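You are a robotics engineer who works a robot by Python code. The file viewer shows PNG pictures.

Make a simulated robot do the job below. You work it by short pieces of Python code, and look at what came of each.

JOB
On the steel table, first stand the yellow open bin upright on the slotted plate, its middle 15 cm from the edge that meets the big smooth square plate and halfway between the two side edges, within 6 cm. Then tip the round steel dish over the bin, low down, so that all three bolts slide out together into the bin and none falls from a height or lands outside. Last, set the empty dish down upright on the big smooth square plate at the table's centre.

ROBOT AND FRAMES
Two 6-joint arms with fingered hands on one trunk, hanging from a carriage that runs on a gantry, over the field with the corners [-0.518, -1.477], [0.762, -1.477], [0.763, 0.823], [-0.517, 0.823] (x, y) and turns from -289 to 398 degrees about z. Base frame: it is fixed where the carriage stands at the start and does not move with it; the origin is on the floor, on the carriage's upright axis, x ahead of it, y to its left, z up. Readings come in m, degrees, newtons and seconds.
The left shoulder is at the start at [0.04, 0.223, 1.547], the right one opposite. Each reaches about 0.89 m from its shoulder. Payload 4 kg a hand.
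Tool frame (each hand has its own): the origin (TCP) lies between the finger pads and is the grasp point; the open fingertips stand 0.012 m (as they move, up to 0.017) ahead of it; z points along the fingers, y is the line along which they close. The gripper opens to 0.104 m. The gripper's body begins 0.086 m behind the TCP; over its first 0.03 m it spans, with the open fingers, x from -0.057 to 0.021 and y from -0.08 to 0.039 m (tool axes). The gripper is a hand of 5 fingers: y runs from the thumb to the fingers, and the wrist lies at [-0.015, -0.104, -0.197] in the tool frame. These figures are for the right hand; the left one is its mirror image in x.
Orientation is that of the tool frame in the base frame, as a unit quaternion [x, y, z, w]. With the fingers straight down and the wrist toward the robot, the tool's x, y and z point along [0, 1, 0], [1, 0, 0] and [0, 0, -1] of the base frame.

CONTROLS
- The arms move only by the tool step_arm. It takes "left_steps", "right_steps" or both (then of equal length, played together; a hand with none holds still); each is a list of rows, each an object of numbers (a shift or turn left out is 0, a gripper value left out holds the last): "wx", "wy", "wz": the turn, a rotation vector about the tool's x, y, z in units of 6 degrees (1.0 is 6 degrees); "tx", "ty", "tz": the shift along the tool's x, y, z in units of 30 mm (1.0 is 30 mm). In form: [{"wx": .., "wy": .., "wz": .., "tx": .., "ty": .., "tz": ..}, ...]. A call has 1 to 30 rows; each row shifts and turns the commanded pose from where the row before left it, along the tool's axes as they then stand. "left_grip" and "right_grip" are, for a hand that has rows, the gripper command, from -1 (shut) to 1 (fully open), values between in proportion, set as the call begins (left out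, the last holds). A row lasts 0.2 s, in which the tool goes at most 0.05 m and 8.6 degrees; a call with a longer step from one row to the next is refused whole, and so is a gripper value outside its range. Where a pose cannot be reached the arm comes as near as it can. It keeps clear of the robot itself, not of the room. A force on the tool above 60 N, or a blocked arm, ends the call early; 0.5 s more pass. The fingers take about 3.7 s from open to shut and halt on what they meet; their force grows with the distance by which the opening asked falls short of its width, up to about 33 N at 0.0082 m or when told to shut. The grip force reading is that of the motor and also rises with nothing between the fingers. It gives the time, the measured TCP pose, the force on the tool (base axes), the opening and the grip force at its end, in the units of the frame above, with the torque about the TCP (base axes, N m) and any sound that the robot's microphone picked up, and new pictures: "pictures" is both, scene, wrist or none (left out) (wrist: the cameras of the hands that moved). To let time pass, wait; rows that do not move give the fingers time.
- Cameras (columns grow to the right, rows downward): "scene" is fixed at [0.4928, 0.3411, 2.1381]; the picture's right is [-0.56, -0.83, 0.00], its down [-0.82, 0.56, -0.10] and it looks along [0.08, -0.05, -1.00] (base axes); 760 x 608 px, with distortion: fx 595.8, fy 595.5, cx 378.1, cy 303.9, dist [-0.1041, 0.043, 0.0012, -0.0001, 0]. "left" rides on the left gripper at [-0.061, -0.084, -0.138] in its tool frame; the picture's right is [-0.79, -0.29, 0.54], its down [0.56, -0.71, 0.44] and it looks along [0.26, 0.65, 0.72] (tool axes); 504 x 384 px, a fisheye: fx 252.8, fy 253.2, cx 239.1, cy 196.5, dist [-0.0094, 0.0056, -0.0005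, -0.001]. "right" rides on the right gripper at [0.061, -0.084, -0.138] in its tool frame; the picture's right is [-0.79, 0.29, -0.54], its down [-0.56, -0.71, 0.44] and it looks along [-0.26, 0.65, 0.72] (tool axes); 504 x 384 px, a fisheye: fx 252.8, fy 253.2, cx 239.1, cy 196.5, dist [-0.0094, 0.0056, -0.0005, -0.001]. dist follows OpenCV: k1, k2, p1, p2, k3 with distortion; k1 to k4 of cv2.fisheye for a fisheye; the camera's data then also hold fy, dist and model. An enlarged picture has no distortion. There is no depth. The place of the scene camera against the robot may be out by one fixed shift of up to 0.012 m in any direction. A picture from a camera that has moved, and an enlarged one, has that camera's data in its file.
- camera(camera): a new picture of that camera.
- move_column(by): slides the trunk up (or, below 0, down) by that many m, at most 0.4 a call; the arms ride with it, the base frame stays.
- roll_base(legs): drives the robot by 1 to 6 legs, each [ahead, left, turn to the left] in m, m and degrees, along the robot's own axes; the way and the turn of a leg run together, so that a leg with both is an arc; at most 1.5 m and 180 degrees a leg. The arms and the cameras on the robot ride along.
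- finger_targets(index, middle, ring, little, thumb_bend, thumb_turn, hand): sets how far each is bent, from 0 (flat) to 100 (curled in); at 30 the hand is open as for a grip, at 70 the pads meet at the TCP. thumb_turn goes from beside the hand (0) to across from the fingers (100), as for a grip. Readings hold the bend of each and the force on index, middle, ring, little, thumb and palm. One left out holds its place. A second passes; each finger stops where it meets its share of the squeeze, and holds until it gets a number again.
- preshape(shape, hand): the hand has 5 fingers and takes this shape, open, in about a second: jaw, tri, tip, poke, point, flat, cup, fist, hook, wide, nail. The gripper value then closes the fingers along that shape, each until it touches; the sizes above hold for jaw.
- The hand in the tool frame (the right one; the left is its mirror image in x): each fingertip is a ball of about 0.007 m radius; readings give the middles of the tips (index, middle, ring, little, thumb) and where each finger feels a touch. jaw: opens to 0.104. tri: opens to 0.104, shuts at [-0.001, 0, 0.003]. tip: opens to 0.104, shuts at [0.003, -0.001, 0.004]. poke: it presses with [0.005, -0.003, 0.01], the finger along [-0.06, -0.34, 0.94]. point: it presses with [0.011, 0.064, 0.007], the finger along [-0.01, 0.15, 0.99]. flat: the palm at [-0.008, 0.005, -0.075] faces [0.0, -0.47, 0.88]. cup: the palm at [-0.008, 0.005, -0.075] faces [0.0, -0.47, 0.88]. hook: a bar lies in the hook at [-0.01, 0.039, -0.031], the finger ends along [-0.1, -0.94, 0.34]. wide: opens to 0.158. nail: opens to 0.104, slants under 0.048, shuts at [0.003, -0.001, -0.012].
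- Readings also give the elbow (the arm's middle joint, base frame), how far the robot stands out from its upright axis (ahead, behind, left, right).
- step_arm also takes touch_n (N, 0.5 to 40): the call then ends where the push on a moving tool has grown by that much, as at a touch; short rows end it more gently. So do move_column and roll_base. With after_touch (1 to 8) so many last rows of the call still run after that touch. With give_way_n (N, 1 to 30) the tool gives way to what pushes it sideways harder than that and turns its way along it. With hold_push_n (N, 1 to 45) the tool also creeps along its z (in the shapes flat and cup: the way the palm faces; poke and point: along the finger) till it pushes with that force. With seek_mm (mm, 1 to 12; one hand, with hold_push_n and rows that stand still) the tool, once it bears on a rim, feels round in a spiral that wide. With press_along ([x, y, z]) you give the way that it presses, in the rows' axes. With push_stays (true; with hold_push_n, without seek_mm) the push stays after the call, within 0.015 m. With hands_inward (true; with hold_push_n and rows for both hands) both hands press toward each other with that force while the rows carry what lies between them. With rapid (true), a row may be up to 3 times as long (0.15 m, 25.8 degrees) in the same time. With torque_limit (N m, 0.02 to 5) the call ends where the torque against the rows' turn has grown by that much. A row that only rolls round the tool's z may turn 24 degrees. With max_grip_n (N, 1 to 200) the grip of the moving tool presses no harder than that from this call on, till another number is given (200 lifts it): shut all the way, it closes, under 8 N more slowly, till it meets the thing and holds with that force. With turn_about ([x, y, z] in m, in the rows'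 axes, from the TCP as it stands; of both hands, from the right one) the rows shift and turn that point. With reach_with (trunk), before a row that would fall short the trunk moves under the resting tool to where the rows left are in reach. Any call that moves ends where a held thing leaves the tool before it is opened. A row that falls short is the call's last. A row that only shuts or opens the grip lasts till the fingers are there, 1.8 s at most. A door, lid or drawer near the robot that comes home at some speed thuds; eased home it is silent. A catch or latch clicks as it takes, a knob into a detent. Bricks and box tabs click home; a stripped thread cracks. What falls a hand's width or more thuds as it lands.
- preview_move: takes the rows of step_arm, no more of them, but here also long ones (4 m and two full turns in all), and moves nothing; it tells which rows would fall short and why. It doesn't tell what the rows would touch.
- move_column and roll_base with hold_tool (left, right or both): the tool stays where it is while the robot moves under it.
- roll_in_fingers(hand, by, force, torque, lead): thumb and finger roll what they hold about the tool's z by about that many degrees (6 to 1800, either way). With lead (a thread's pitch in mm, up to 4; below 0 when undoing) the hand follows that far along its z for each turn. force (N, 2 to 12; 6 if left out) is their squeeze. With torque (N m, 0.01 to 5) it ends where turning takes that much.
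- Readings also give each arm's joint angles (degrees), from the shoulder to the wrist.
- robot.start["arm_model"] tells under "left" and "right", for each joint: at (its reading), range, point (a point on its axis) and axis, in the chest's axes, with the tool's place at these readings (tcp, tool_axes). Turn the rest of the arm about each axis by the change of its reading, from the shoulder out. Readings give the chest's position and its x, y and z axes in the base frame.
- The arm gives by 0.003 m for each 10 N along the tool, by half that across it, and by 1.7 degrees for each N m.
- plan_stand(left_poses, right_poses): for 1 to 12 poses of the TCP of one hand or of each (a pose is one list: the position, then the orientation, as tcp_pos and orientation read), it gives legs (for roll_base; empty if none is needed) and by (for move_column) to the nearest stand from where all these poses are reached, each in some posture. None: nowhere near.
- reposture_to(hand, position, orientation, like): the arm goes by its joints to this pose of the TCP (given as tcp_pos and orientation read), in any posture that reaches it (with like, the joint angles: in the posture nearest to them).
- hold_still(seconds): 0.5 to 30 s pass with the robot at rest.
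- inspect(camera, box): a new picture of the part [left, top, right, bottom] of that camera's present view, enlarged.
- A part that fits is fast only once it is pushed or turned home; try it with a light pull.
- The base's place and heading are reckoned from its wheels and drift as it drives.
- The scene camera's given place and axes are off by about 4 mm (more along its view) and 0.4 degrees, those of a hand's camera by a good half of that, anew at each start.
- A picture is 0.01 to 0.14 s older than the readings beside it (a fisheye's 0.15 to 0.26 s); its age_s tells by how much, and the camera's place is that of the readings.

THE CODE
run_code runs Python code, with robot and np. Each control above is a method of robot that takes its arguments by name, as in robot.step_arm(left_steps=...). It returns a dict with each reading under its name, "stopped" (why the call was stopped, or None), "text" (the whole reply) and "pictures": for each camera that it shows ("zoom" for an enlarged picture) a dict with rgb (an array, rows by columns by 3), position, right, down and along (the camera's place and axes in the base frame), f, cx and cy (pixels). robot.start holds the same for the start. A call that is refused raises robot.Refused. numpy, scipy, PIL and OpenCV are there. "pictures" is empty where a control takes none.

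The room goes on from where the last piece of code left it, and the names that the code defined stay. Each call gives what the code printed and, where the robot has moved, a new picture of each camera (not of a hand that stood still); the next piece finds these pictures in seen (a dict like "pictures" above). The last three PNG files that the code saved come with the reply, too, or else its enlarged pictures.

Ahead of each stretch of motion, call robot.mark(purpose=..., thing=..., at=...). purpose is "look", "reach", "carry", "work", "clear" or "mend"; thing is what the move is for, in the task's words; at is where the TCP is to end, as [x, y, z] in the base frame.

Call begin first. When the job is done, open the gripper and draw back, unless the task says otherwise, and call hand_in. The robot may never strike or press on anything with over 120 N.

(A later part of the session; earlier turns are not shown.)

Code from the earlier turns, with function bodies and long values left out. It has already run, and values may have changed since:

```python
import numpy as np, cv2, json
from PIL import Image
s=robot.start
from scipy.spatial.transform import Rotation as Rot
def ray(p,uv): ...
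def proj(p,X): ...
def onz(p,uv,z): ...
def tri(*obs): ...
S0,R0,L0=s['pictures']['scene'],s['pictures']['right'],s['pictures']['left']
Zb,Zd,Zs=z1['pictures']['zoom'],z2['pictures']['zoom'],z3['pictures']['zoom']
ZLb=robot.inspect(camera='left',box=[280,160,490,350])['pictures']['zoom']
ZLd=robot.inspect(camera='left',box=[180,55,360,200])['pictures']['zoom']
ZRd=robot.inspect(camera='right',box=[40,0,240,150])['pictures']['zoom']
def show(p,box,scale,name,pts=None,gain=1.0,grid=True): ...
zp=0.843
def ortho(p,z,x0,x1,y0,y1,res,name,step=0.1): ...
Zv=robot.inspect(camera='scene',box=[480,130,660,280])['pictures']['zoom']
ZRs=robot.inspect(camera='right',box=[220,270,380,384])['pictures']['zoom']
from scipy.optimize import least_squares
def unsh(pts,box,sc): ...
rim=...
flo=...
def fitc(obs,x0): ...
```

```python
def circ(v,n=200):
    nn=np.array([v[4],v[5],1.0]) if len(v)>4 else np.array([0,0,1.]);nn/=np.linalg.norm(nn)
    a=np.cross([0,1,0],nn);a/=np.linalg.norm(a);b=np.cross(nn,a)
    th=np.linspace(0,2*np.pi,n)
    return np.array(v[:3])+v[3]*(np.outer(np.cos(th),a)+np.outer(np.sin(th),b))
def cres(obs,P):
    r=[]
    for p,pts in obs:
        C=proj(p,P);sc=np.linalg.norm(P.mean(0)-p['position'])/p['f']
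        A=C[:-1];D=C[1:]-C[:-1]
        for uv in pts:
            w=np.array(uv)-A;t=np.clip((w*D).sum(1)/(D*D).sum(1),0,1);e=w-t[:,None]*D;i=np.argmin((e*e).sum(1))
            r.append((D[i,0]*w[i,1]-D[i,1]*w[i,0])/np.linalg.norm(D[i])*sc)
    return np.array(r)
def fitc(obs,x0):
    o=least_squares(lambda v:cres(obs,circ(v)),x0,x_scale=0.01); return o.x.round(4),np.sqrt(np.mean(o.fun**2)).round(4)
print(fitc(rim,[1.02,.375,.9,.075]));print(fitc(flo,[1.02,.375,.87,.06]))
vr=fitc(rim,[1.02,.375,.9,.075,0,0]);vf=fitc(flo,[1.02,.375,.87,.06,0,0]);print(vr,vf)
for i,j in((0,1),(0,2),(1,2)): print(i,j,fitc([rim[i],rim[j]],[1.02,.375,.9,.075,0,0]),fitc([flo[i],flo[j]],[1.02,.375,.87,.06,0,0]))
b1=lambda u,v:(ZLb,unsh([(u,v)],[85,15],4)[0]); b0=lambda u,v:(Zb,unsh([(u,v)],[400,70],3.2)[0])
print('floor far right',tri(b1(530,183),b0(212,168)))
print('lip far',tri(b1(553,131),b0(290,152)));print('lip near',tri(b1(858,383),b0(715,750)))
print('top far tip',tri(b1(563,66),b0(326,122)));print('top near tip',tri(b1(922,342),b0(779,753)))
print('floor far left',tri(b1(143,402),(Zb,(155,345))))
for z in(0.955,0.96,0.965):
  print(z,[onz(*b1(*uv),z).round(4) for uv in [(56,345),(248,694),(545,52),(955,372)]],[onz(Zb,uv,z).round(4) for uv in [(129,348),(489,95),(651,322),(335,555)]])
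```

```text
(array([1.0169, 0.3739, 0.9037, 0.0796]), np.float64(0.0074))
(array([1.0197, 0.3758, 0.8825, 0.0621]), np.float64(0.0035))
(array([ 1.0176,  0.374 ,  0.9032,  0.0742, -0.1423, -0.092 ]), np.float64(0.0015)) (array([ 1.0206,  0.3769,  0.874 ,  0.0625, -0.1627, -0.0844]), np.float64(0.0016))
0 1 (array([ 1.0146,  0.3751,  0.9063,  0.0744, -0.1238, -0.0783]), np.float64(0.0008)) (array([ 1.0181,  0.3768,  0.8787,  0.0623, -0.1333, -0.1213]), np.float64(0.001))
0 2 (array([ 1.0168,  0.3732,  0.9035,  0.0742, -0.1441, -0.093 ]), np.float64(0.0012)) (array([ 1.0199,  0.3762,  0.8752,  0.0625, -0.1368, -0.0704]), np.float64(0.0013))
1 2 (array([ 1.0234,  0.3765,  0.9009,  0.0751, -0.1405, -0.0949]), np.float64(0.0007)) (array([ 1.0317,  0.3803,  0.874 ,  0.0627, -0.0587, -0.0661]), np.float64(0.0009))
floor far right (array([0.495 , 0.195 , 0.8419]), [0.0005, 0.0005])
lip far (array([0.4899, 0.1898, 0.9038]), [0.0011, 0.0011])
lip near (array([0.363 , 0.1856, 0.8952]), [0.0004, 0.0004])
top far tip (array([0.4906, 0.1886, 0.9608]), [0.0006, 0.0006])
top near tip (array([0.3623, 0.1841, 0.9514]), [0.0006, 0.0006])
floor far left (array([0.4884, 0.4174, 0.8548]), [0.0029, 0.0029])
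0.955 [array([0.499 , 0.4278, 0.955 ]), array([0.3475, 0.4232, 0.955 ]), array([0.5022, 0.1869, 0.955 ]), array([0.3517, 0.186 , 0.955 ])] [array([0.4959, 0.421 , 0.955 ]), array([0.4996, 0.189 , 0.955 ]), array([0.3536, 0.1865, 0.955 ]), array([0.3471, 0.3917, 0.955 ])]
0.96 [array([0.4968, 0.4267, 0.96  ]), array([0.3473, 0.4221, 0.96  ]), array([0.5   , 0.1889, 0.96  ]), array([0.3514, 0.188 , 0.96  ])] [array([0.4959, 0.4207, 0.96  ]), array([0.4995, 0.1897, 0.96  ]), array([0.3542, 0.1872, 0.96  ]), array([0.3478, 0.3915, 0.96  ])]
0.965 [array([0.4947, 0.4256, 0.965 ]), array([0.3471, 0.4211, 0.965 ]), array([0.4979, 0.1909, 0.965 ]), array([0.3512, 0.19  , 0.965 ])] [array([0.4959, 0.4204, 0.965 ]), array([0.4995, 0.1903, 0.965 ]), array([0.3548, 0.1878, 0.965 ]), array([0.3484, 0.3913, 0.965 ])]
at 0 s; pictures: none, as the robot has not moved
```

```python
AM=s['arm_model']
IDX=[0,1,3,4,5,6]
def fk(side,q,full=False):
    m=AM[side];R=np.eye(3);t=np.zeros(3);pts=[];axs=[]
    for k,i in enumerate(IDX):
        a=np.array(m['axis'][i]);a=a/np.linalg.norm(a);p=np.array(m['point'][i])
        pts.append(R@p+t);axs.append(R@a)
        Ri=cv2.Rodrigues(a*np.radians(q[k]-m['at'][i]))[0]
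        t=R@(p-Ri@p)+t;R=R@Ri
    P=R@np.array(m['tcp'])+t;Rt=R@np.array(m['tool_axes']).T
    return (P,Rt,np.array(pts),np.array(axs)) if full else (P,Rt)
LIM=np.array([AM['right']['range'][i] for i in IDX])
def Rz(d): return Rot.from_euler('z',d,degrees=True).as_matrix()
def Ry(d): return Rot.from_euler('y',d,degrees=True).as_matrix()
def Rx(d): return Rot.from_euler('x',d,degrees=True).as_matrix()
def ik(side,P,R,base,q0,it=40):
    Rb=Rz(base[2]);Pc=Rb.T@(np.array(P)-np.array([base[0],base[1],base[3]]));Rc=Rb.T@R
    q=np.array(q0,float)
    for _ in range(it):
        p,r,pts,axs=fk(side,q,True)
        e=np.r_[Pc-p,0.3*cv2.Rodrigues(Rc@r.T)[0].ravel()]
        J=np.vstack([np.cross(axs,p-pts).T,0.3*axs.T])
        if np.linalg.norm(e)<2e-4: break
        dq=np.degrees(np.linalg.solve(J.T@J+1e-5*np.eye(6),J.T@e));m=np.abs(dq).max()
        q+=dq*min(1,20/m)
    return q,np.linalg.norm(e),np.linalg.svd(J)[1][-1]
def allik(side,P,R,base,n=40):
    rng=np.random.default_rng(0);out=[]
    for _ in range(n):
        q,e,sv=ik(side,P,R,base,rng.uniform(LIM[:,0],LIM[:,1]),60)
        q=(q+180)%360-180
        if e<1e-3 and np.all(q>=LIM[:,0]) and np.all(q<=LIM[:,1]) and not any(np.abs(q-o[0]).max()<2 for o in out): out.append((q.round(1),round(sv,3)))
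    return out
RD=np.array([[0,1,0],[1,0,0],[0,0,-1.]]).T
def ori(yaw,pitch): # pitch>0 tips tool +y downward; <0 leans the wrist back
    return Rz(yaw)@Ry(pitch)@RD
def q6(r,side='right'): return np.array(r[side+'_joint angles'])[IDX]
print(fk('right',q6(s)))
for base in [(0,0.3,0,1.546),(-0.1,0.35,0,1.546),(0,0.4,0,1.546),(0,0,30,1.546)]:
    print(base)
    print(' pick',allik('right',[0.35,0.305,0.925],ori(0,0),base))
    print(' place',allik('right',[0.353,-0.076,0.915],ori(0,0),base))
    for th,P in [(-25,[0.33,-0.076,1.03]),(35,[0.38,-0.076,1.03]),(95,[0.45,-0.076,1.03]),(110,[0.45,-0.076,1.03])]:
        print(' pour',th,allik('right',P,ori(0,th),base))
ZLr=robot.inspect(camera='left',box=[390,0,490,100])['pictures']['zoom']
ZRh=robot.inspect(camera='right',box=[170,120,340,360])['pictures']['zoom']
ZSl=robot.inspect(camera='scene',box=[300,370,470,510])['pictures']['zoom']
```

```text
(array([ 0.62236122,  0.01469612, -0.56603442]), array([[-9.74491585e-06,  9.99999892e-01,  4.74287490e-04],
       [ 9.99999980e-01,  9.64792239e-06,  2.25589535e-04],
       [ 2.25584938e-04,  4.74289676e-04, -9.99999872e-01]]))
(0, 0.3, 0, 1.546)
 pick []
 place [(array([ -18.8,   33.1,   81.3, -138. ,   27.3,  169.6]), np.float64(0.051)), (array([-19.5,  17.2,  93.2,  15.9, -36.6,   1.6]), np.float64(0.104))]
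 pour -25 [(array([ -41.2,   49.7,  115.8,  149.1,   19.8, -101.7]), np.float64(0.052)), (array([ -40.4,   40.9,   97.4, -104.3,   -8.4,  144.8]), np.float64(0.024))]
 pour 35 [(array([  4.6,  18.1,  96.4,  18.3, -98.7,   2. ]), np.float64(0.12))]
 pour 95 []
 pour 110 []
(-0.1, 0.35, 0, 1.546)
 pick []
 place [(array([   0.4,   30.7,   58.7, -124.4,   29.8,  147.8]), np.float64(0.052)), (array([ -0.8,  20.2,  75.2,  25.9, -38.6,  -8.1]), np.float64(0.093))]
 pour -25 [(array([-22.2,  34.9,  84. , -69. ,   3.6, 103.8]), np.float64(0.015)), (array([-22.5,  28.7,  98.2,  11.5, -13.2,  17.4]), np.float64(0.049))]
 pour 35 [(array([  26.7,   30.8,   55.9, -152.1,   84.8,  163.2]), np.float64(0.095)), (array([ 25.8,  18.3,  66.1,  16.7, -90.9,  -7.3]), np.float64(0.096))]
 pour 95 []
 pour 110 []
(0, 0.4, 0, 1.546)
 pick []
 place [(array([ -16.6,   38.7,   65.2, -102.7,   22.4,  136.5]), np.float64(0.041)), (array([-18. ,  30.9,  85.1,  35. , -30.9,  -4.9]), np.float64(0.076))]
 pour -25 [(array([-45.2,  60.6, 108.3, 122.1,  17.7, -63.9]), np.float64(0.043))]
 pour 35 [(array([   7.3,   44.3,   71.4, -135.4,   81.9,  167. ]), np.float64(0.107)), (array([  5.8,  31.9,  87.2,  31.8, -91.5,  -1.4]), np.float64(0.104))]
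 pour 95 []
 pour 110 []
(0, 0, 30, 1.546)
 pick []
 place [(array([ -31.9,    7.5,  108.5,  160.4,   47.1, -134.6]), np.float64(0.12)), (array([-31.3, -12.5,  96. , -42.1, -34.9,  49.1]), np.float64(0.069))]
 pour -25 [(array([ -50.4,   -9.2,  128.7,  122.9,   27.6, -120.5]), np.float64(0.066)), (array([ -48.8,  -13.4,  106.7, -105.1,  -22.4,  107.7]), np.float64(0.052))]
 pour 35 [(array([ -11.3,   27.5,  110.8, -154.1,   95.7, -140.6]), np.float64(0.111)), (array([ -11.4,   -0.7,  115.8,   -1.7, -102.7,   29.5]), np.float64(0.102))]
 pour 95 []
 pour 110 []
at 0 s; pictures: 010_zoom.png, 011_zoom.png, 012_zoom.png
```

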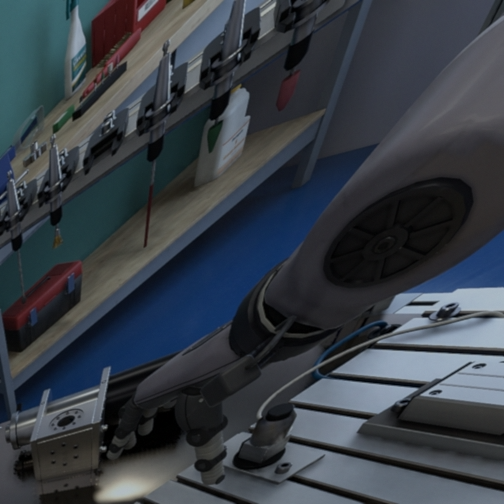

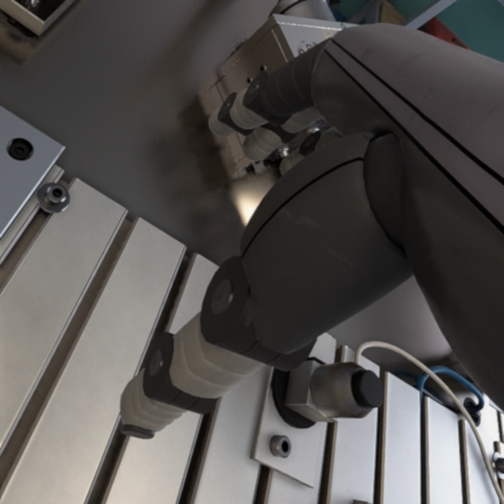

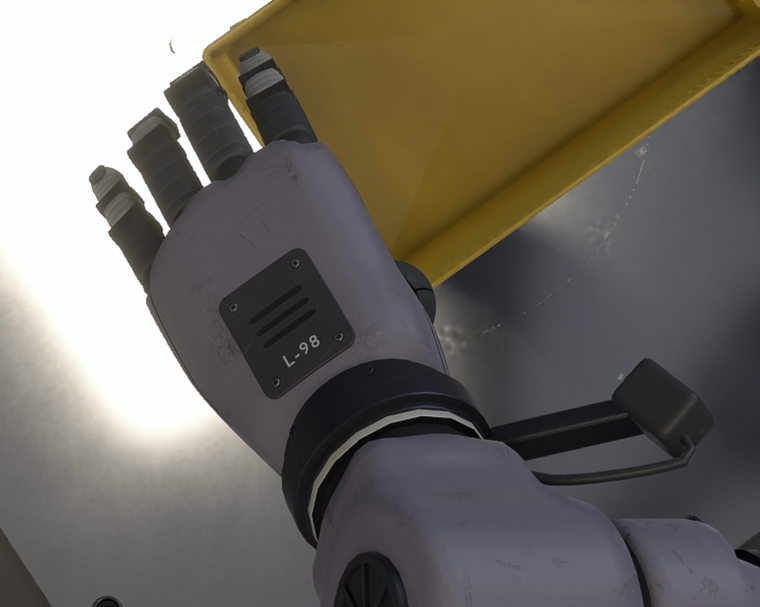

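```python
def track(side,poses,base,q0,verbose=False):
    q=np.array(q0,float);Q=[];ok=True;svm=9
    for P,R in poses:
        q,e,sv=ik(side,P,R,base,q);Q.append(q.copy());svm=min(svm,sv)
        if e>2e-3: ok=False
        if verbose: print(np.round(P,3),q.round(0),round(e,4),round(sv,3))
    Q=np.array(Q);marg=min((Q-LIM[:,0]).min(),(LIM[:,1]-Q).min())
    return ok,round(marg,1),round(svm,3),Q
from scipy.spatial.transform import Slerp
def lin(a,b,n):
    sl=Slerp([0,1],Rot.from_matrix([a[1],b[1]]))
    return [(np.array(a[0])*(1-t)+np.array(b[0])*t,sl(t).as_matrix()) for t in np.linspace(0,1,n+1)[1:]]
def pose(r,side): return np.array(r[side+'_tcp_pos']),Rot.from_quat(r[side+'_orientation']).as_matrix()
B0=(0,0,0,1.5464)
pL=pose(s,'left');pick=([0.3515,0.308,0.912],ori(1.3,0));pl=([0.427,0.0,0.90],ori(-90,0))
ok,m,sv,Q=track('left',lin(pL,pick,4)+lin(pick,pl,6),B0,q6(s,'left'),True);qpl=Q[-1]
print('dish')
for yaw in(-60,-75,-90):
  u=np.array([np.cos(np.radians(yaw)),np.sin(np.radians(yaw)),0]);G=np.array([1.018,0.375,0.888])-0.068*u
  for base in [(0.3,0.25,0,1.3),(0.4,0.25,0,1.3),(0.4,0.25,0,1.4),(0.5,0.25,0,1.4),(0.55,0.25,0,1.546),(0.65,0.25,0,1.546),(0.35,0.35,-25,1.4),(0.5,0.45,-25,1.546)]:
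    q,e,sv=ik('left',G,ori(yaw,-22),base,qpl);print(yaw,base,q.round(0),round(e,4),round(sv,3))
print('pour')
pp=[([0.427,0.04,1.02],ori(-90,-25)),([0.427,0.01,1.03],ori(-90,10)),([0.427,-0.03,0.99],ori(-90,40)),([0.427,-0.085,1.0],ori(-90,80)),([0.427,-0.11,1.02],ori(-90,110))]
path=[pp[0]]+sum([lin(pp[i],pp[i+1],4) for i in range(4)],[])
for z in (1.546,1.4,1.3):
  for base in [(0,-0.2,0,z),(0,-0.3,0,z),(-0.05,-0.1,-20,z),(-0.05,0,-30,z),(-0.05,0.1,-40,z),(0,0,-40,z)]:
    ok,m,sv,Q=track('left',path,base,qpl);print(base,ok,m,sv,Q[0].round(0),Q[-1].round(0))
```

```text
[0.4   0.38  1.137] [-19.  39. 127.  23. -67.  25.] 0.0001 0.064
[0.384 0.356 1.062] [-20.  23. 119.  14. -61.  13.] 0.0 0.101
[0.368 0.332 0.987] [-20.  13. 109.   8. -51.   6.] 0.0 0.126
[0.352 0.308 0.912] [-20.   6.  95.   4. -39.   3.] 0.0 0.111
[0.364 0.257 0.91 ] [-17.   2.  96.  14. -44. -20.] 0.0 0.118
[0.377 0.205 0.908] [-12.  -2.  94.  21. -50. -39.] 0.0001 0.123
[0.389 0.154 0.906] [ -7.  -6.  90.  24. -58. -55.] 0.0001 0.129
[0.402 0.103 0.904] [ -1. -10.  83.  24. -65. -68.] 0.0001 0.135
[0.414 0.051 0.902] [  6. -15.  73.  22. -70. -80.] 0.0001 0.124
[0.427 0.    0.9  ] [ 16. -18.  58.  20. -72. -91.] 0.0 0.093
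dish
-60 (0.3, 0.25, 0, 1.3) [ 45.   8.  52.  60. -72. -71.] 0.0 0.061
-60 (0.4, 0.25, 0, 1.3) [ 22.  11.  88.  61. -77. -57.] 0.0 0.119
-60 (0.4, 0.25, 0, 1.4) [ 23.  10.  69.  64. -69. -74.] 0.0 0.089
-60 (0.5, 0.25, 0, 1.4) [  4.  13.  94.  65. -69. -66.] 0.0 0.114
-60 (0.55, 0.25, 0, 1.546) [  5.  11.  66.  75. -59. -94.] 0.0 0.078
-60 (0.65, 0.25, 0, 1.546) [-12.  13.  84.  78. -56. -93.] 0.0 0.09
-60 (0.35, 0.35, -25, 1.4) [  6.  27.  84.  72. -48. -56.] 0.0001 0.082
-60 (0.5, 0.45, -25, 1.546) [ -4.   6.  77.  66. -36. -75.] 0.0 0.066
-75 (0.3, 0.25, 0, 1.3) [ 63.   9.  17.  63. -80. -94.] 0.0407 0.032
-75 (0.4, 0.25, 0, 1.3) [ 34.  12.  69.  68. -88. -73.] 0.0 0.089
-75 (0.4, 0.25, 0, 1.4) [ 42.  10.  37.  68. -79. -95.] 0.0001 0.032
-75 (0.5, 0.25, 0, 1.4) [ 15.  14.  80.  71. -82. -79.] 0.0 0.106
-75 (0.55, 0.25, 0, 1.546) [  20.   11.   44.   75.  -72. -109.] 0.0 0.045
-75 (0.65, 0.25, 0, 1.546) [  -2.   14.   73.   77.  -72. -101.] 0.0 0.091
-75 (0.35, 0.35, -25, 1.4) [ 18.  29.  66.  84. -64. -76.] 0.0 0.076
-75 (0.5, 0.45, -25, 1.546) [  5.  11.  66.  76. -51. -89.] 0.0 0.072
-90 (0.3, 0.25, 0, 1.3) [  72.    7.    4.   56.  -92. -108.] 0.1016 0.006
-90 (0.4, 0.25, 0, 1.3) [ 58.  10.  26.  63. -95. -99.] 0.0 0.01
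-90 (0.4, 0.25, 0, 1.4) [  60.    8.    7.   61.  -87. -115.] 0.0521 0.012
-90 (0.5, 0.25, 0, 1.4) [ 29.  12.  59.  69. -95. -94.] 0.0 0.071
-90 (0.55, 0.25, 0, 1.546) [  41.    9.   10.   67.  -80. -129.] 0.0308 0.018
-90 (0.65, 0.25, 0, 1.546) [  11.   12.   58.   71.  -85. -112.] 0.0 0.069
-90 (0.35, 0.35, -25, 1.4) [  45.   26.   23.   79.  -81. -105.] 0.0015 0.007
-90 (0.5, 0.45, -25, 1.546) [  19.   13.   45.   79.  -65. -105.] 0.0 0.046
pour
(0, -0.2, 0, 1.546) False -6.9 0.033 [ 12.  22.  76.  83. -94. -93.] [  32.  -28.    2.  -81. -115.  -28.]
(0, -0.3, 0, 1.546) False -20.4 0.004 [  20.   30.   59.   88. -100. -104.] [ 43. -22. -18. -75. -99. -20.]
(-0.05, -0.1, -20, 1.546) False -4.6 0.032 [ -3.  34.  88.  96. -71. -85.] [  40.  -22.   -1.  -55. -120.  -18.]
(-0.05, 0, -30, 1.546) False -18.9 0.005 [-11.  33.  98.  92. -58. -76.] [  33.  -21.   21.  -48. -134.  -16.]
(-0.05, 0.1, -40, 1.546) False -11.4 0.012 [-15.  29. 103.  82. -48. -67.] [  53.  -18.   -9.  -21. -126.    4.]
(0, 0, -40, 1.546) False -5.1 0.034 [-34.  48. 109. 111. -33. -84.] [  42.  -18.    1.  -37. -120.  -10.]
(0, -0.2, 0, 1.4) True -16.8 0.043 [ 10.  33. 102.  96. -94. -69.] [  28.  -35.   25.  -91. -112.  -51.]
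(0, -0.3, 0, 1.4) True -11.5 0.083 [ 13.  44.  89. 107. -96. -80.] [  16.  -29.   51.  -97. -101.  -67.]
(-0.05, -0.1, -20, 1.4) False -8.8 0.007 [-10.  56. 112. 109. -59. -66.] [  41.  -26.   17.  -68. -123.  -41.]
(-0.05, 0, -30, 1.4) False -19.0 0.005 [-18.  58. 122.  99. -42. -54.] [  43.  -24.   20.  -56. -134.  -33.]
(-0.05, 0.1, -40, 1.4) False -26.4 0.017 [-21.  50. 127.  78. -39. -36.] [  49.  -21.   16.  -37. -141.  -17.]
(0, 0, -40, 1.4) False -178.7 0.003 [-61.  73. 117. -23.  14.  59.] [-107.  203.   40. -210. -106.  349.]
(0, -0.2, 0, 1.3) True -29.9 0.053 [ 15.  42. 112. 106. -91. -55.] [  20.  -41.   51. -107. -110.  -72.]
(0, -0.3, 0, 1.3) True -27.9 0.053 [ 16.  54.  98. 118. -93. -69.] [  14.  -35.   70. -106. -100.  -84.]
(-0.05, -0.1, -20, 1.3) True -26.1 0.031 [-11.  81. 121. 130. -44. -66.] [  38.  -29.   36.  -82. -126.  -62.]
(-0.05, 0, -30, 1.3) False -79.4 0.006 [-23.  99. 127. 155. -18. -82.] [-45. 226. 122.  80.  -2.  61.]
(-0.05, 0.1, -40, 1.3) False -47.9 0.007 [-40.  88. 125. -10.   7.  69.] [-113.  195.  -12.  -45.  142.  140.]
(0, 0, -40, 1.3) False -237.4 0.002 [ -31.  101.  122. -146.   -7.  220.] [ -43.  228.  127. -259.    2.  409.]
at 0 s; pictures: none, as the robot has not moved
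```

```python
Zf=robot.inspect(camera='scene',box=[280,0,680,150])['pictures']['zoom']
Ze=robot.inspect(camera='scene',box=[400,170,500,260])['pictures']['zoom']
ZRe=robot.inspect(camera='right',box=[110,175,250,300])['pictures']['zoom']
def toolpt(p,uv,x,PR):
    o,d=ray(p,uv);o=PR[1].T@(o-PR[0]);d=PR[1].T@d;return (o+d*(x-o[0])/d[0]).round(4)
pR=pose(s,'right')
for n,uv,x in [('th j1',(225,297),0.011),('th j2',(157,362),0.009),('th tip',(135,430),0.002),('ix pip',(255,90),0.02),('ix dip',(228,110),0.018),('ix tip',(212,128),0.013)]: print(n,toolpt(ZRh,uv,x,pR))
print(proj(ZRh,(pR[1]@np.array(s['right_fingertips']).T).T+pR[0]))
```

```text
th j1 [ 0.011  -0.0386 -0.0463]
th j2 [ 0.009  -0.0505 -0.0161]
th tip [ 0.002  -0.0649 -0.0015]
ix pip [ 0.02    0.037  -0.0413]
ix dip [ 0.018   0.0462 -0.0173]
ix tip [0.013  0.0569 0.008 ]
[[223.05474462 124.10197092]
 [257.76249046 147.49627193]
 [294.20065065 169.27652158]
 [357.30462609 187.29671971]
 [142.32901825 407.0961324 ]]
at 0 s; pictures: 013_zoom.png, 014_zoom.png, 015_zoom.png
```

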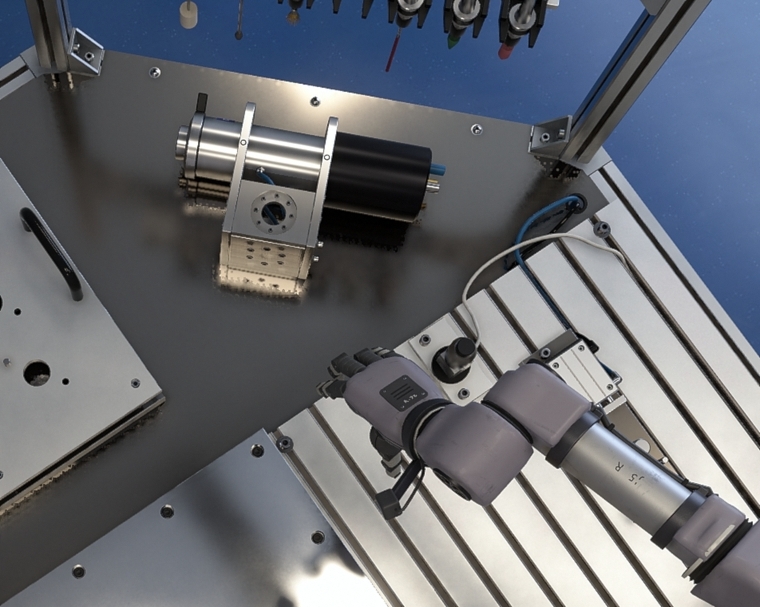

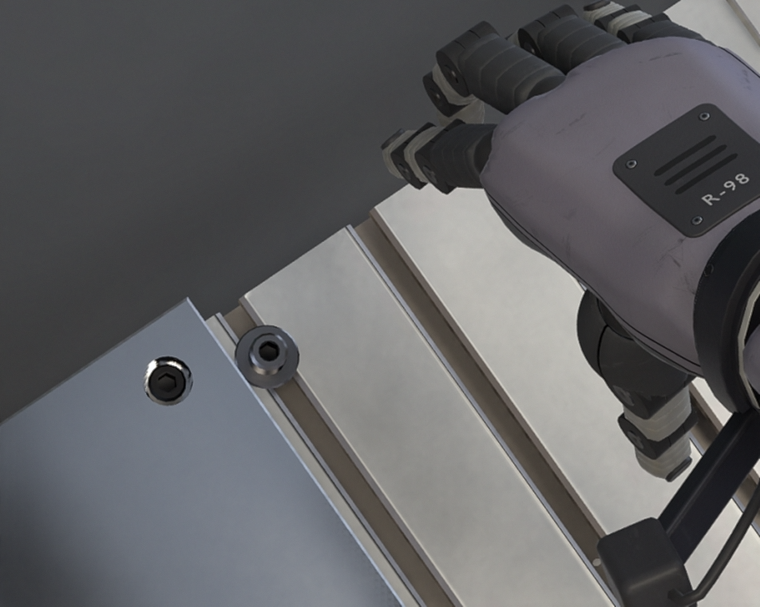

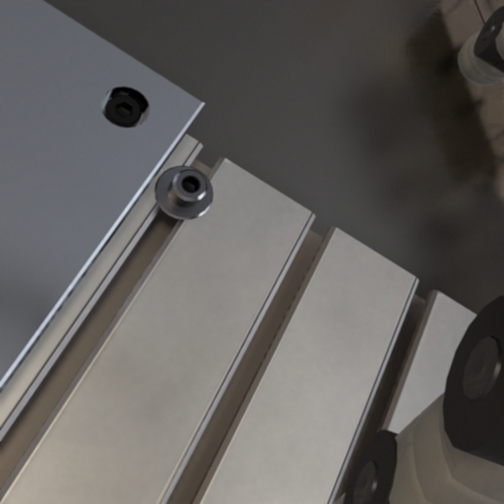

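```python
print('sq corner',tri((Ze,(188,298)),(ZRe,(204,103))),'hole',tri((Ze,(168,381)),(ZRe,(125,106))))
print('slot a',tri((Ze,(350,226)),(ZRe,(314,212))),tri((Ze,(373,208)),(ZRe,(336,227))),tri((Ze,(243,296)),(ZRe,(225,158))))
for n,uv in dict(sl_far_in=(215,255),sl_near_in=(433,571),near_mid=(622,435)).items(): print(n,onz(Zs,uv,0.826).round(4))
print('tool white',tri((Zf,(189,15)),(R0,(364,50))),'post foot',onz(Zf,(575,160),0.81),onz(Zf,(58,72),0.81))
print('tool wheel',tri((Zf,(293,17)),(R0,(407,81))))
qn=np.array([10,12,70,70,-70,-90.])
print('dish')
for yaw in(45,60,75,90):
  u=np.array([np.cos(np.radians(yaw)),np.sin(np.radians(yaw)),0]);G=np.array([1.019,0.376,0.875])-0.068*u
  for base in [(0.45,0.4,0,1.4),(0.5,0.4,0,1.546),(0.55,0.4,0,1.546),(0.6,0.4,0,1.546),(0.6,0.5,0,1.546)]:
    q,e,sv=ik('right',G,ori(yaw,-30),base,qn);print(yaw,base,q.round(0),round(e,4),round(sv,3))
print('pour')
pp=[([0.39,-0.16,1.02],ori(60,-22)),([0.41,-0.15,1.03],ori(78,10)),([0.427,-0.12,0.99],ori(90,42)),([0.427,-0.065,0.99],ori(90,82)),([0.427,-0.04,1.01],ori(90,110))]
path=[pp[0]]+sum([lin(pp[i],pp[i+1],4) for i in range(4)],[])
for z in (1.546,1.4):
  for base in [(x,y,0,z) for x in(-0.05,0.03,0.1,0.18) for y in (0.25,0.33,0.4,0.48)]:
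    ok,m,sv,Q=track('right',path,base,qn)
    q,e,sv2=ik('right',[0.39,0.30,0.87],ori(60,-22),base,qn)
    print(base,ok,m,sv,Q[0].round(0),Q[-1].round(0),'| set',q.round(0),round(e,3))
```

```text
sq corner (array([0.7087, 0.0782, 0.8398]), [0.0003, 0.0003]) hole (array([0.6887, 0.1002, 0.8417]), [0.0005, 0.0005])
slot a (array([0.7008, 0.0161, 0.8265]), [0.0003, 0.0003]) (array([0.7022, 0.0044, 0.8227]), [0.0003, 0.0003]) (array([0.7016, 0.059 , 0.8242]), [0.0001, 0.0001])
sl_far_in [0.702 0.065 0.826]
sl_near_in [0.1487 0.068  0.826 ]
near_mid [ 0.1528 -0.2726  0.826 ]
tool white (array([ 1.0632, -0.0547,  1.0928]), [0.0029, 0.0029]) post foot [ 0.77827393 -0.45695449  0.81      ] [1.24809198 0.0257082  0.81      ]
tool wheel (array([ 0.9877, -0.1283,  1.1207]), [0.0028, 0.0028])
dish
45 (0.45, 0.4, 0, 1.4) [  2.  -6.  91.  51. -51. -65.] 0.0 0.101
45 (0.5, 0.4, 0, 1.546) [   6.   -2.   59.   81.  -40. -102.] 0.0 0.054
45 (0.55, 0.4, 0, 1.546) [  -3.   -2.   70.   79.  -41. -100.] 0.0 0.062
45 (0.6, 0.4, 0, 1.546) [ -11.   -2.   77.   80.  -41. -100.] 0.0 0.066
45 (0.6, 0.5, 0, 1.546) [ -10.   11.   75.   94.  -44. -103.] 0.0 0.065
60 (0.45, 0.4, 0, 1.4) [ 12.   0.  80.  63. -63. -76.] 0.0 0.1
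60 (0.5, 0.4, 0, 1.546) [  21.    2.   37.   85.  -55. -114.] 0.0 0.029
60 (0.55, 0.4, 0, 1.546) [   7.    2.   57.   81.  -55. -106.] 0.0 0.062
60 (0.6, 0.4, 0, 1.546) [  -2.    2.   68.   80.  -55. -104.] 0.0 0.075
60 (0.6, 0.5, 0, 1.546) [   0.   14.   63.   93.  -60. -108.] 0.0 0.069
75 (0.45, 0.4, 0, 1.4) [ 26.   3.  60.  70. -76. -89.] 0.0 0.075
75 (0.5, 0.4, 0, 1.546) [  29.    3.   30.   78.  -68. -116.] 0.0328 0.022
75 (0.55, 0.4, 0, 1.546) [  29.    4.   22.   82.  -68. -124.] 0.0057 0.022
75 (0.6, 0.4, 0, 1.546) [  11.    4.   52.   78.  -69. -112.] 0.0 0.058
75 (0.6, 0.5, 0, 1.546) [  17.   14.   40.   87.  -76. -120.] 0.0 0.034
90 (0.45, 0.4, 0, 1.4) [  41.    3.   35.   69.  -87. -103.] 0.0149 0.011
90 (0.5, 0.4, 0, 1.546) [  32.    3.   30.   69.  -81. -116.] 0.0762 0.021
90 (0.55, 0.4, 0, 1.546) [  29.    3.   30.   70.  -81. -119.] 0.0453 0.021
90 (0.6, 0.4, 0, 1.546) [  25.    3.   32.   72.  -80. -121.] 0.015 0.017
90 (0.6, 0.5, 0, 1.546) [  26.   12.   31.   77.  -89. -124.] 0.0373 0.019
pour
(-0.05, 0.25, 0, 1.546) False -0.7 0.018 [  6.  41.  70. 102. -71. -90.] [ 36. -13.   1. -80. -92. -35.] | set [ 10. -15.  54.  54. -45. -95.] 0.0
(-0.05, 0.33, 0, 1.546) False -3.1 0.032 [  21.   43.   42.  101.  -83. -104.] [ 37.  -7.  -1. -80. -83. -36.] | set [  7.  -7.  60.  60. -51. -94.] 0.0
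(-0.05, 0.4, 0, 1.546) False -47.0 0.004 [  39.   42.   13.   91.  -99. -117.] [ 45.  -1. -19. -81. -75. -28.] | set [  7.   1.  61.  67. -54. -95.] 0.0
(-0.05, 0.48, 0, 1.546) False -35.2 0.011 [  43.   44.   11.   89. -118. -116.] [ 40.   5.  -7. -80. -69. -35.] | set [   9.   10.   57.   77.  -58. -100.] 0.0
(0.03, 0.25, 0, 1.546) True 7.8 0.037 [-13.  51.  83. 115. -60. -93.] [ 21. -15.  19. -84. -91. -40.] | set [ -5. -18.  71.  50. -48. -95.] 0.0
(0.03, 0.33, 0, 1.546) True 15.0 0.057 [  -3.   52.   63.  118.  -74. -103.] [ 16.  -8.  30. -82. -85. -47.] | set [ -7.  -8.  76.  57. -53. -93.] 0.0
(0.03, 0.4, 0, 1.546) False -70.6 0.004 [  35.   47.    9.   94.  -96. -126.] [ 47.  -1. -35. -86. -74. -13.] | set [ -7.   1.  77.  66. -55. -94.] 0.0
(0.03, 0.48, 0, 1.546) False 3.3 0.022 [  24.   50.   27.  109. -112. -112.] [ 16.   6.  31. -74. -74. -50.] | set [ -6.  11.  75.  78. -57. -97.] 0.0
(0.1, 0.25, 0, 1.546) True 5.8 0.073 [ -29.   59.   90.  131.  -52. -104.] [  4. -16.  43. -89. -90. -47.] | set [-17. -19.  80.  49. -49. -99.] 0.0
(0.1, 0.33, 0, 1.546) True 14.0 0.068 [ -20.   60.   71.  134.  -67. -110.] [  2.  -9.  50. -84. -85. -52.] | set [-18.  -9.  85.  58. -53. -96.] 0.0
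(0.1, 0.4, 0, 1.546) True 21.1 0.041 [  -3.   56.   47.  124.  -85. -116.] [  1.  -2.  52. -78. -81. -54.] | set [-18.   1.  86.  68. -54. -96.] 0.0
(0.1, 0.48, 0, 1.546) False -0.1 0.0 [   3.   55.   38.  125. -102. -111.] [  2.   6.  50. -71. -76. -54.] | set [-17.  13.  84.  81. -55. -98.] 0.0
(0.18, 0.25, 0, 1.546) True 3.7 0.033 [ -46.   68.   92.  153.  -46. -124.] [-10. -18.  57. -93. -88. -48.] | set [ -28.  -20.   87.   52.  -50. -106.] 0.0
(0.18, 0.33, 0, 1.546) True 12.5 0.026 [ -38.   67.   75.  152.  -62. -125.] [-12. -10.  63. -86. -84. -52.] | set [ -29.   -9.   92.   61.  -52. -102.] 0.0
(0.18, 0.4, 0, 1.546) True 20.9 0.033 [ -23.   62.   54.  141.  -80. -124.] [-12.  -2.  65. -78. -81. -54.] | set [ -29.    2.   93.   72.  -52. -101.] 0.0
(0.18, 0.48, 0, 1.546) False -72.0 0.011 [   7.   56.   18.  118. -106. -127.] [  51.    8.  -45.   86.   67. -186.] | set [ -28.   14.   90.   86.  -52. -103.] 0.0
(-0.05, 0.25, 0, 1.4) True -3.1 0.068 [ -5.  63.  96. 117. -59. -72.] [ 22. -17.  48. -87. -96. -69.] | set [ -2. -25.  93.  30. -66. -74.] 0.0
(-0.05, 0.33, 0, 1.4) True 1.5 0.064 [  3.  63.  78. 121. -72. -82.] [ 20. -10.  54. -81. -91. -74.] | set [ -3. -13.  99.  41. -69. -70.] 0.0
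(-0.05, 0.4, 0, 1.4) True 6.5 0.048 [ 19.  59.  56. 113. -89. -90.] [ 20.  -2.  56. -75. -87. -76.] | set [ -3.  -1. 100.  52. -69. -67.] 0.0
(-0.05, 0.48, 0, 1.4) False -69.8 0.001 [  31.   56.   41.  107. -106.  -94.] [ 73.   8. -56. -92. -69. -18.] | set [ -3.  13.  99.  66. -66. -67.] 0.0
(0.03, 0.25, 0, 1.4) True -11.2 0.012 [ -39.   96.   98.  175.  -41. -116.] [  6. -21.  68. -93. -93. -75.] | set [-16. -31. 105.  28. -70. -81.] 0.0
(0.03, 0.33, 0, 1.4) True -1.0 0.021 [ -30.   87.   84.  161.  -57. -108.] [  6. -12.  74. -84. -90. -79.] | set [-16. -16. 111.  40. -71. -73.] 0.0
(0.03, 0.4, 0, 1.4) True 4.2 0.039 [ -12.   76.   68.  143.  -75. -101.] [  5.  -3.  75. -76. -88. -81.] | set [-16.  -1. 112.  52. -68. -68.] 0.0
(0.03, 0.48, 0, 1.4) True 10.4 0.009 [  31.   61.   27.  104. -105. -108.] [  6.   7.  75. -66. -85. -81.] | set [-17.  16. 111.  68. -62. -67.] 0.0
(0.1, 0.25, 0, 1.4) False -63.7 0.003 [ -47.  101.   97.  204.  -36. -146.] [-92. 211. 105. 115. -66.  16.] | set [-28. -36. 113.  29. -71. -89.] 0.0
(0.1, 0.33, 0, 1.4) False -47.8 0.002 [ -38.   90.   87.  174.  -48. -123.] [-91. 195. 111.  97. -69.  23.] | set [-27. -19. 118.  41. -72. -79.] 0.0
(0.1, 0.4, 0, 1.4) False -14.7 0.002 [ -45.   93.   70.  179.  -68. -127.] [ -6.  -3.  88. -76. -88. -82.] | set [-28.  -1. 120.  54. -66. -72.] 0.0
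(0.1, 0.48, 0, 1.4) False 13.1 0.0 [  -7.   74.   46.  140.  -93. -111.] [ -6.   9.  88. -65. -87. -82.] | set [-29.  20. 119.  70. -56. -69.] 0.0
(0.18, 0.25, 0, 1.4) False -370.2 0.001 [ -60.   98.   97.  239.  -33. -191.] [ -23.  -36.  117.  435.   75. -273.] | set [ -42.  -40.  120.   32.  -72. -100.] 0.0
(0.18, 0.33, 0, 1.4) False -289.2 0.001 [ -56.   99.   85.  211.  -47. -160.] [ -20.  -16.   98.  -89.  -84. -438.] | set [-41. -20. 125.  44. -70. -87.] 0.0
(0.18, 0.4, 0, 1.4) False -228.8 0.001 [ -79.  106.   68.  217.  -72. -161.] [ -95.  178.  123.   78.  -78. -321.] | set [-41.  -0. 127.  57. -62. -78.] 0.0
(0.18, 0.48, 0, 1.4) False -28.8 0.0 [ -45.   86.   48.  174.  -90. -130.] [-95. 156. 120.  60. -87.  32.] | set [-43.  24. 125.  74. -48. -75.] 0.0
at 0 s; pictures: none, as the robot has not moved
```

```python
from scipy.interpolate import CubicSpline, PchipInterpolator
def rows_from(p0,poses):
    P,R=np.array(p0[0],float),p0[1];rows=[]
    for Pn,Rn in poses:
        t=R.T@(np.array(Pn)-P)/0.03;w=np.degrees(Rot.from_matrix(R.T@Rn).as_rotvec())/6
        rows.append(dict(wx=float(w[0]),wy=float(w[1]),wz=float(w[2]),tx=float(t[0]),ty=float(t[1]),tz=float(t[2])));P,R=np.array(Pn,float),Rn
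    return rows
def rmax(rows): return round(max(np.linalg.norm([r['tx'],r['ty'],r['tz']]) for r in rows)*.03,4),round(max(np.linalg.norm([r['wx'],r['wy'],r['wz']]) for r in rows)*6,2)
def ease(n,a=0.25):
    t=np.linspace(0,1,2001);v=np.minimum(1,np.minimum(t,1-t)/a);v=np.sin(v*np.pi/2);c=np.cumsum(v);c=(c-c[0])/(c[-1]-c[0])
    return np.interp(np.linspace(0,1,n+1)[1:],t,c)
def bez(pts,t):
    p=[np.array(x,float) for x in pts]
    while len(p)>1: p=[a*(1-t)+b*t for a,b in zip(p[:-1],p[1:])]
    return p[0]
def sstep(t,a,b):
    x=np.clip((t-a)/(b-a),0,1);return x if (a==0 and b==1) else x*x*(3-2*x)
def curve(p0,ctrl,p1,n,rot=(0,1)):
    sl=Slerp([0,1],Rot.from_matrix([p0[1],p1[1]]))
    return [(bez([p0[0]]+list(ctrl)+[p1[0]],t),sl(sstep(t,*rot)).as_matrix()) for t in ease(n)]
def brief(r,sides=('left','right')):
    print('stopped',r['stopped'],'clock',r['clock'],'base',r.get('robot x, y, heading'),'chest',r.get('chest position'))
    for sd in sides:
        for k in('tcp_pos','orientation','force','ft_torque','opening','gripper_force','bend','finger forces','joint angles'):
            print(' ',sd,k,r.get(sd+'_'+k))
    for k in r:
        if 'sound' in k or 'touch' in k or 'heard' in k: print(k,r[k])
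q0=q6(s);qr,e,sv=ik('right',[0.45,-0.24,1.08],ori(55,-25),B0,qn);print(qr.round(0),e,sv)
N=20
pathR=[]
for t in ease(N):
    q=q0+(qr-q0)*t;P,R=fk('right',q);P=P+[0,0,1.5464];R=Rot.from_matrix(R).as_matrix();pathR.append((P,R));print(q.round(0),P.round(3),R[:,2].round(2),R[:,1].round(2))
rowsR=rows_from(pR,pathR);print(rmax(rowsR))
pre=([0.3515,0.308,0.995],ori(1.3,0))
pathL=curve(pL,[[0.3515,0.308,1.1]],pre,N);rowsL=rows_from(pL,pathL);print(rmax(rowsL))
print(robot.preview_move(left_steps=rowsL,right_steps=rowsR))
```

```text
[ -6.  28. 107.  77. -59. -58.] 6.221302149601228e-06 0.09872633631948342
[  33.  -16.   43.  155.   40. -161.] [0.627 0.008 0.98 ] [ 0.02 -0.   -1.  ] [ 1.   -0.01  0.02]
[  32.  -14.   45.  152.   38. -158.] [ 0.639 -0.012  0.982] [ 0.09 -0.01 -1.  ] [ 0.99 -0.05  0.09]
[  30.  -12.   48.  149.   33. -154.] [ 0.655 -0.041  0.986] [ 0.19 -0.02 -0.98] [ 0.98 -0.1   0.19]
[  28.  -10.   51.  145.   28. -148.] [ 0.672 -0.077  0.995] [ 0.31 -0.04 -0.95] [ 0.94 -0.13  0.31]
[  26.   -8.   55.  140.   22. -142.] [ 0.685 -0.112  1.008] [ 0.43 -0.06 -0.9 ] [ 0.89 -0.15  0.44]
[  23.   -5.   59.  135.   16. -135.] [ 0.693 -0.143  1.025] [ 0.55 -0.06 -0.83] [ 0.82 -0.14  0.55]
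[  21.   -2.   63.  131.   10. -129.] [ 0.696 -0.168  1.044] [ 0.65 -0.05 -0.76] [ 0.75 -0.11  0.65]
[  18.    0.   67.  126.    3. -123.] [ 0.694 -0.186  1.063] [ 0.72 -0.01 -0.69] [ 0.69 -0.07  0.72]
[  16.    3.   71.  121.   -3. -116.] [ 0.687 -0.199  1.08 ] [ 0.78  0.04 -0.63] [ 0.63 -0.01  0.78]
[  14.    6.   75.  116.   -9. -110.] [ 0.675 -0.206  1.094] [ 0.81  0.1  -0.58] [0.58 0.06 0.81]
[  11.    8.   79.  111.  -15. -104.] [ 0.659 -0.21   1.105] [ 0.81  0.17 -0.55] [0.54 0.14 0.83]
[  9.  11.  82. 107. -21. -97.] [ 0.638 -0.211  1.111] [ 0.79  0.25 -0.55] [0.51 0.22 0.83]
[  7.  14.  86. 102. -27. -91.] [ 0.614 -0.21   1.113] [ 0.75  0.32 -0.57] [0.49 0.3  0.82]
[  4.  16.  90.  97. -33. -85.] [ 0.587 -0.21   1.111] [ 0.69  0.38 -0.62] [0.49 0.39 0.78]
[  2.  19.  94.  92. -39. -78.] [ 0.557 -0.212  1.106] [ 0.6   0.42 -0.68] [0.49 0.48 0.73]
[ -1.  22.  98.  88. -45. -72.] [ 0.525 -0.216  1.098] [ 0.5   0.43 -0.75] [0.49 0.57 0.66]
[ -3.  24. 102.  83. -51. -66.] [ 0.495 -0.224  1.091] [ 0.4   0.41 -0.82] [0.5  0.65 0.57]
[ -4.  26. 104.  80. -55. -62.] [ 0.471 -0.232  1.085] [ 0.32  0.38 -0.87] [0.51 0.7  0.5 ]
[ -5.  27. 106.  78. -58. -59.] [ 0.455 -0.238  1.081] [ 0.26  0.36 -0.9 ] [0.52 0.73 0.44]
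[ -6.  28. 107.  77. -59. -58.] [ 0.45 -0.24  1.08] [ 0.24  0.35 -0.91] [0.52 0.74 0.42]
(np.float64(0.0403), np.float64(7.98))
(np.float64(0.0177), np.float64(0.08))
{'stopped': None, 'text': 'every row is in reach\nleft fingertips at the last pose, as now bent (base frame): [[0.41, 0.298, 0.991], [0.411, 0.319, 0.99], [0.41, 0.34, 0.994], [0.406, 0.364, 1.012], [0.293, 0.306, 0.992]]\nright fingertips at the last pose, as now bent (base frame): [[0.472, -0.19, 1.102], [0.49, -0.201, 1.101], [0.506, -0.215, 1.105], [0.519, -0.238, 1.119], [0.42, -0.284, 1.053]]', 'every row is in reach': '', 'left fingertips at the last pose, as now bent (base frame)': [[0.41, 0.298, 0.991], [0.411, 0.319, 0.99], [0.41, 0.34, 0.994], [0.406, 0.364, 1.012], [0.293, 0.306, 0.992]], 'right fingertips at the last pose, as now bent (base frame)': [[0.472, -0.19, 1.102], [0.49, -0.201, 1.101], [0.506, -0.215, 1.105], [0.519, -0.238, 1.119], [0.42, -0.284, 1.053]], 'pictures': {}}
at 0 s; pictures: scene
```

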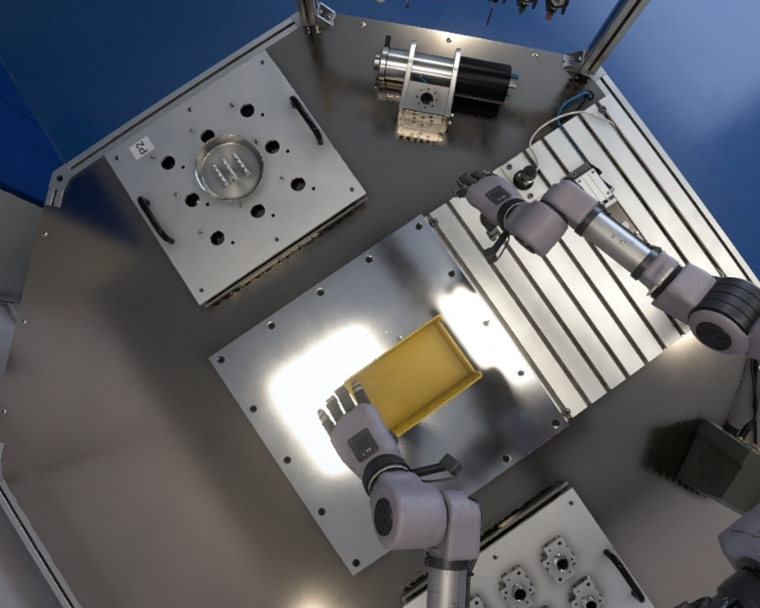

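```python
pathR=[];q=q0.copy();N=18
for t in ease(N,0.2):
    q[3:]=(q0+(qr-q0)*t)[3:];Pt=bez([pR[0],[0.60,-0.11,1.07],[0.45,-0.24,1.08]],t)-[0,0,1.5464]
    q[:3]=least_squares(lambda a:fk('right',np.r_[a,q[3:]])[0]-Pt,q[:3],gtol=1e-14).x
    P,R=fk('right',q);pathR.append((P+[0,0,1.5464],Rot.from_matrix(R).as_matrix()));print(q.round(0),pathR[-1][0].round(3))
rowsR=rows_from(pR,pathR);print(rmax(rowsR))
pathL=curve(pL,[[0.3515,0.308,1.1]],pre,N);rowsL=rows_from(pL,pathL)
pv=robot.preview_move(left_steps=rowsL,right_steps=rowsR);print(pv['text'])
if 'every row is in reach' in pv and rmax(rowsR)[1]<8.55:
    robot.mark(purpose='reach',thing='yellow open bin',at=[0.3515,0.308,0.912])
    r=robot.step_arm(left_steps=rowsL,right_steps=rowsR,left_grip=0.0,pictures='none');brief(r)
```

```text
[  29.  -16.   48.  154.   40. -161.] [0.622 0.012 0.983]
[  23.  -16.   57.  151.   36. -157.] [0.62  0.002 0.99 ]
[  17.  -16.   65.  147.   30. -151.] [ 0.616 -0.013  0.999]
[  12.  -16.   71.  142.   24. -144.] [ 0.611 -0.029  1.009]
[   8.  -15.   76.  137.   17. -137.] [ 0.604 -0.045  1.019]
[   4.  -14.   79.  132.   11. -130.] [ 0.597 -0.062  1.028]
[   1.  -11.   82.  126.    4. -124.] [ 0.588 -0.078  1.036]
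[  -1.   -8.   84.  121.   -2. -117.] [ 0.579 -0.095  1.043]
[  -3.   -4.   87.  116.   -9. -110.] [ 0.568 -0.111  1.05 ]
[  -4.    0.   89.  111.  -15. -103.] [ 0.556 -0.128  1.056]
[ -5.   5.  91. 106. -22. -97.] [ 0.543 -0.145  1.062]
[ -5.  10.  94. 101. -28. -90.] [ 0.53  -0.161  1.067]
[ -6.  14.  96.  96. -35. -83.] [ 0.515 -0.178  1.071]
[ -6.  19.  99.  91. -41. -76.] [ 0.499 -0.195  1.074]
[ -6.  23. 102.  86. -48. -70.] [ 0.481 -0.211  1.077]
[ -6.  25. 104.  81. -53. -64.] [ 0.466 -0.226  1.079]
[ -6.  27. 106.  78. -57. -60.] [ 0.454 -0.236  1.08 ]
[ -6.  28. 107.  77. -59. -58.] [ 0.45 -0.24  1.08]
(np.float64(0.024), np.float64(8.8))
right hand would fall short: row 2, 3, 4, 5, 6, 7, 8, 9, 10, 11, 12, 13, 14, 15, 16, 17, 18 (row 2: the arm would meet the robot's body; short by 0.014 m and 10.0 degrees; another posture of the arm reaches the last pose; with reach_with the robot looks for a place from which the rows are in reach)
left fingertips at the last pose, as now bent (base frame): [[0.41, 0.298, 0.991], [0.41, 0.319, 0.99], [0.41, 0.34, 0.995], [0.405, 0.364, 1.013], [0.293, 0.306, 0.993]]
right fingertips at the last pose, as now bent (base frame): [[0.472, -0.19, 1.102], [0.49, -0.201, 1.102], [0.506, -0.215, 1.105], [0.519, -0.238, 1.12], [0.42, -0.284, 1.053]]
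at 0 s; pictures: scene
```

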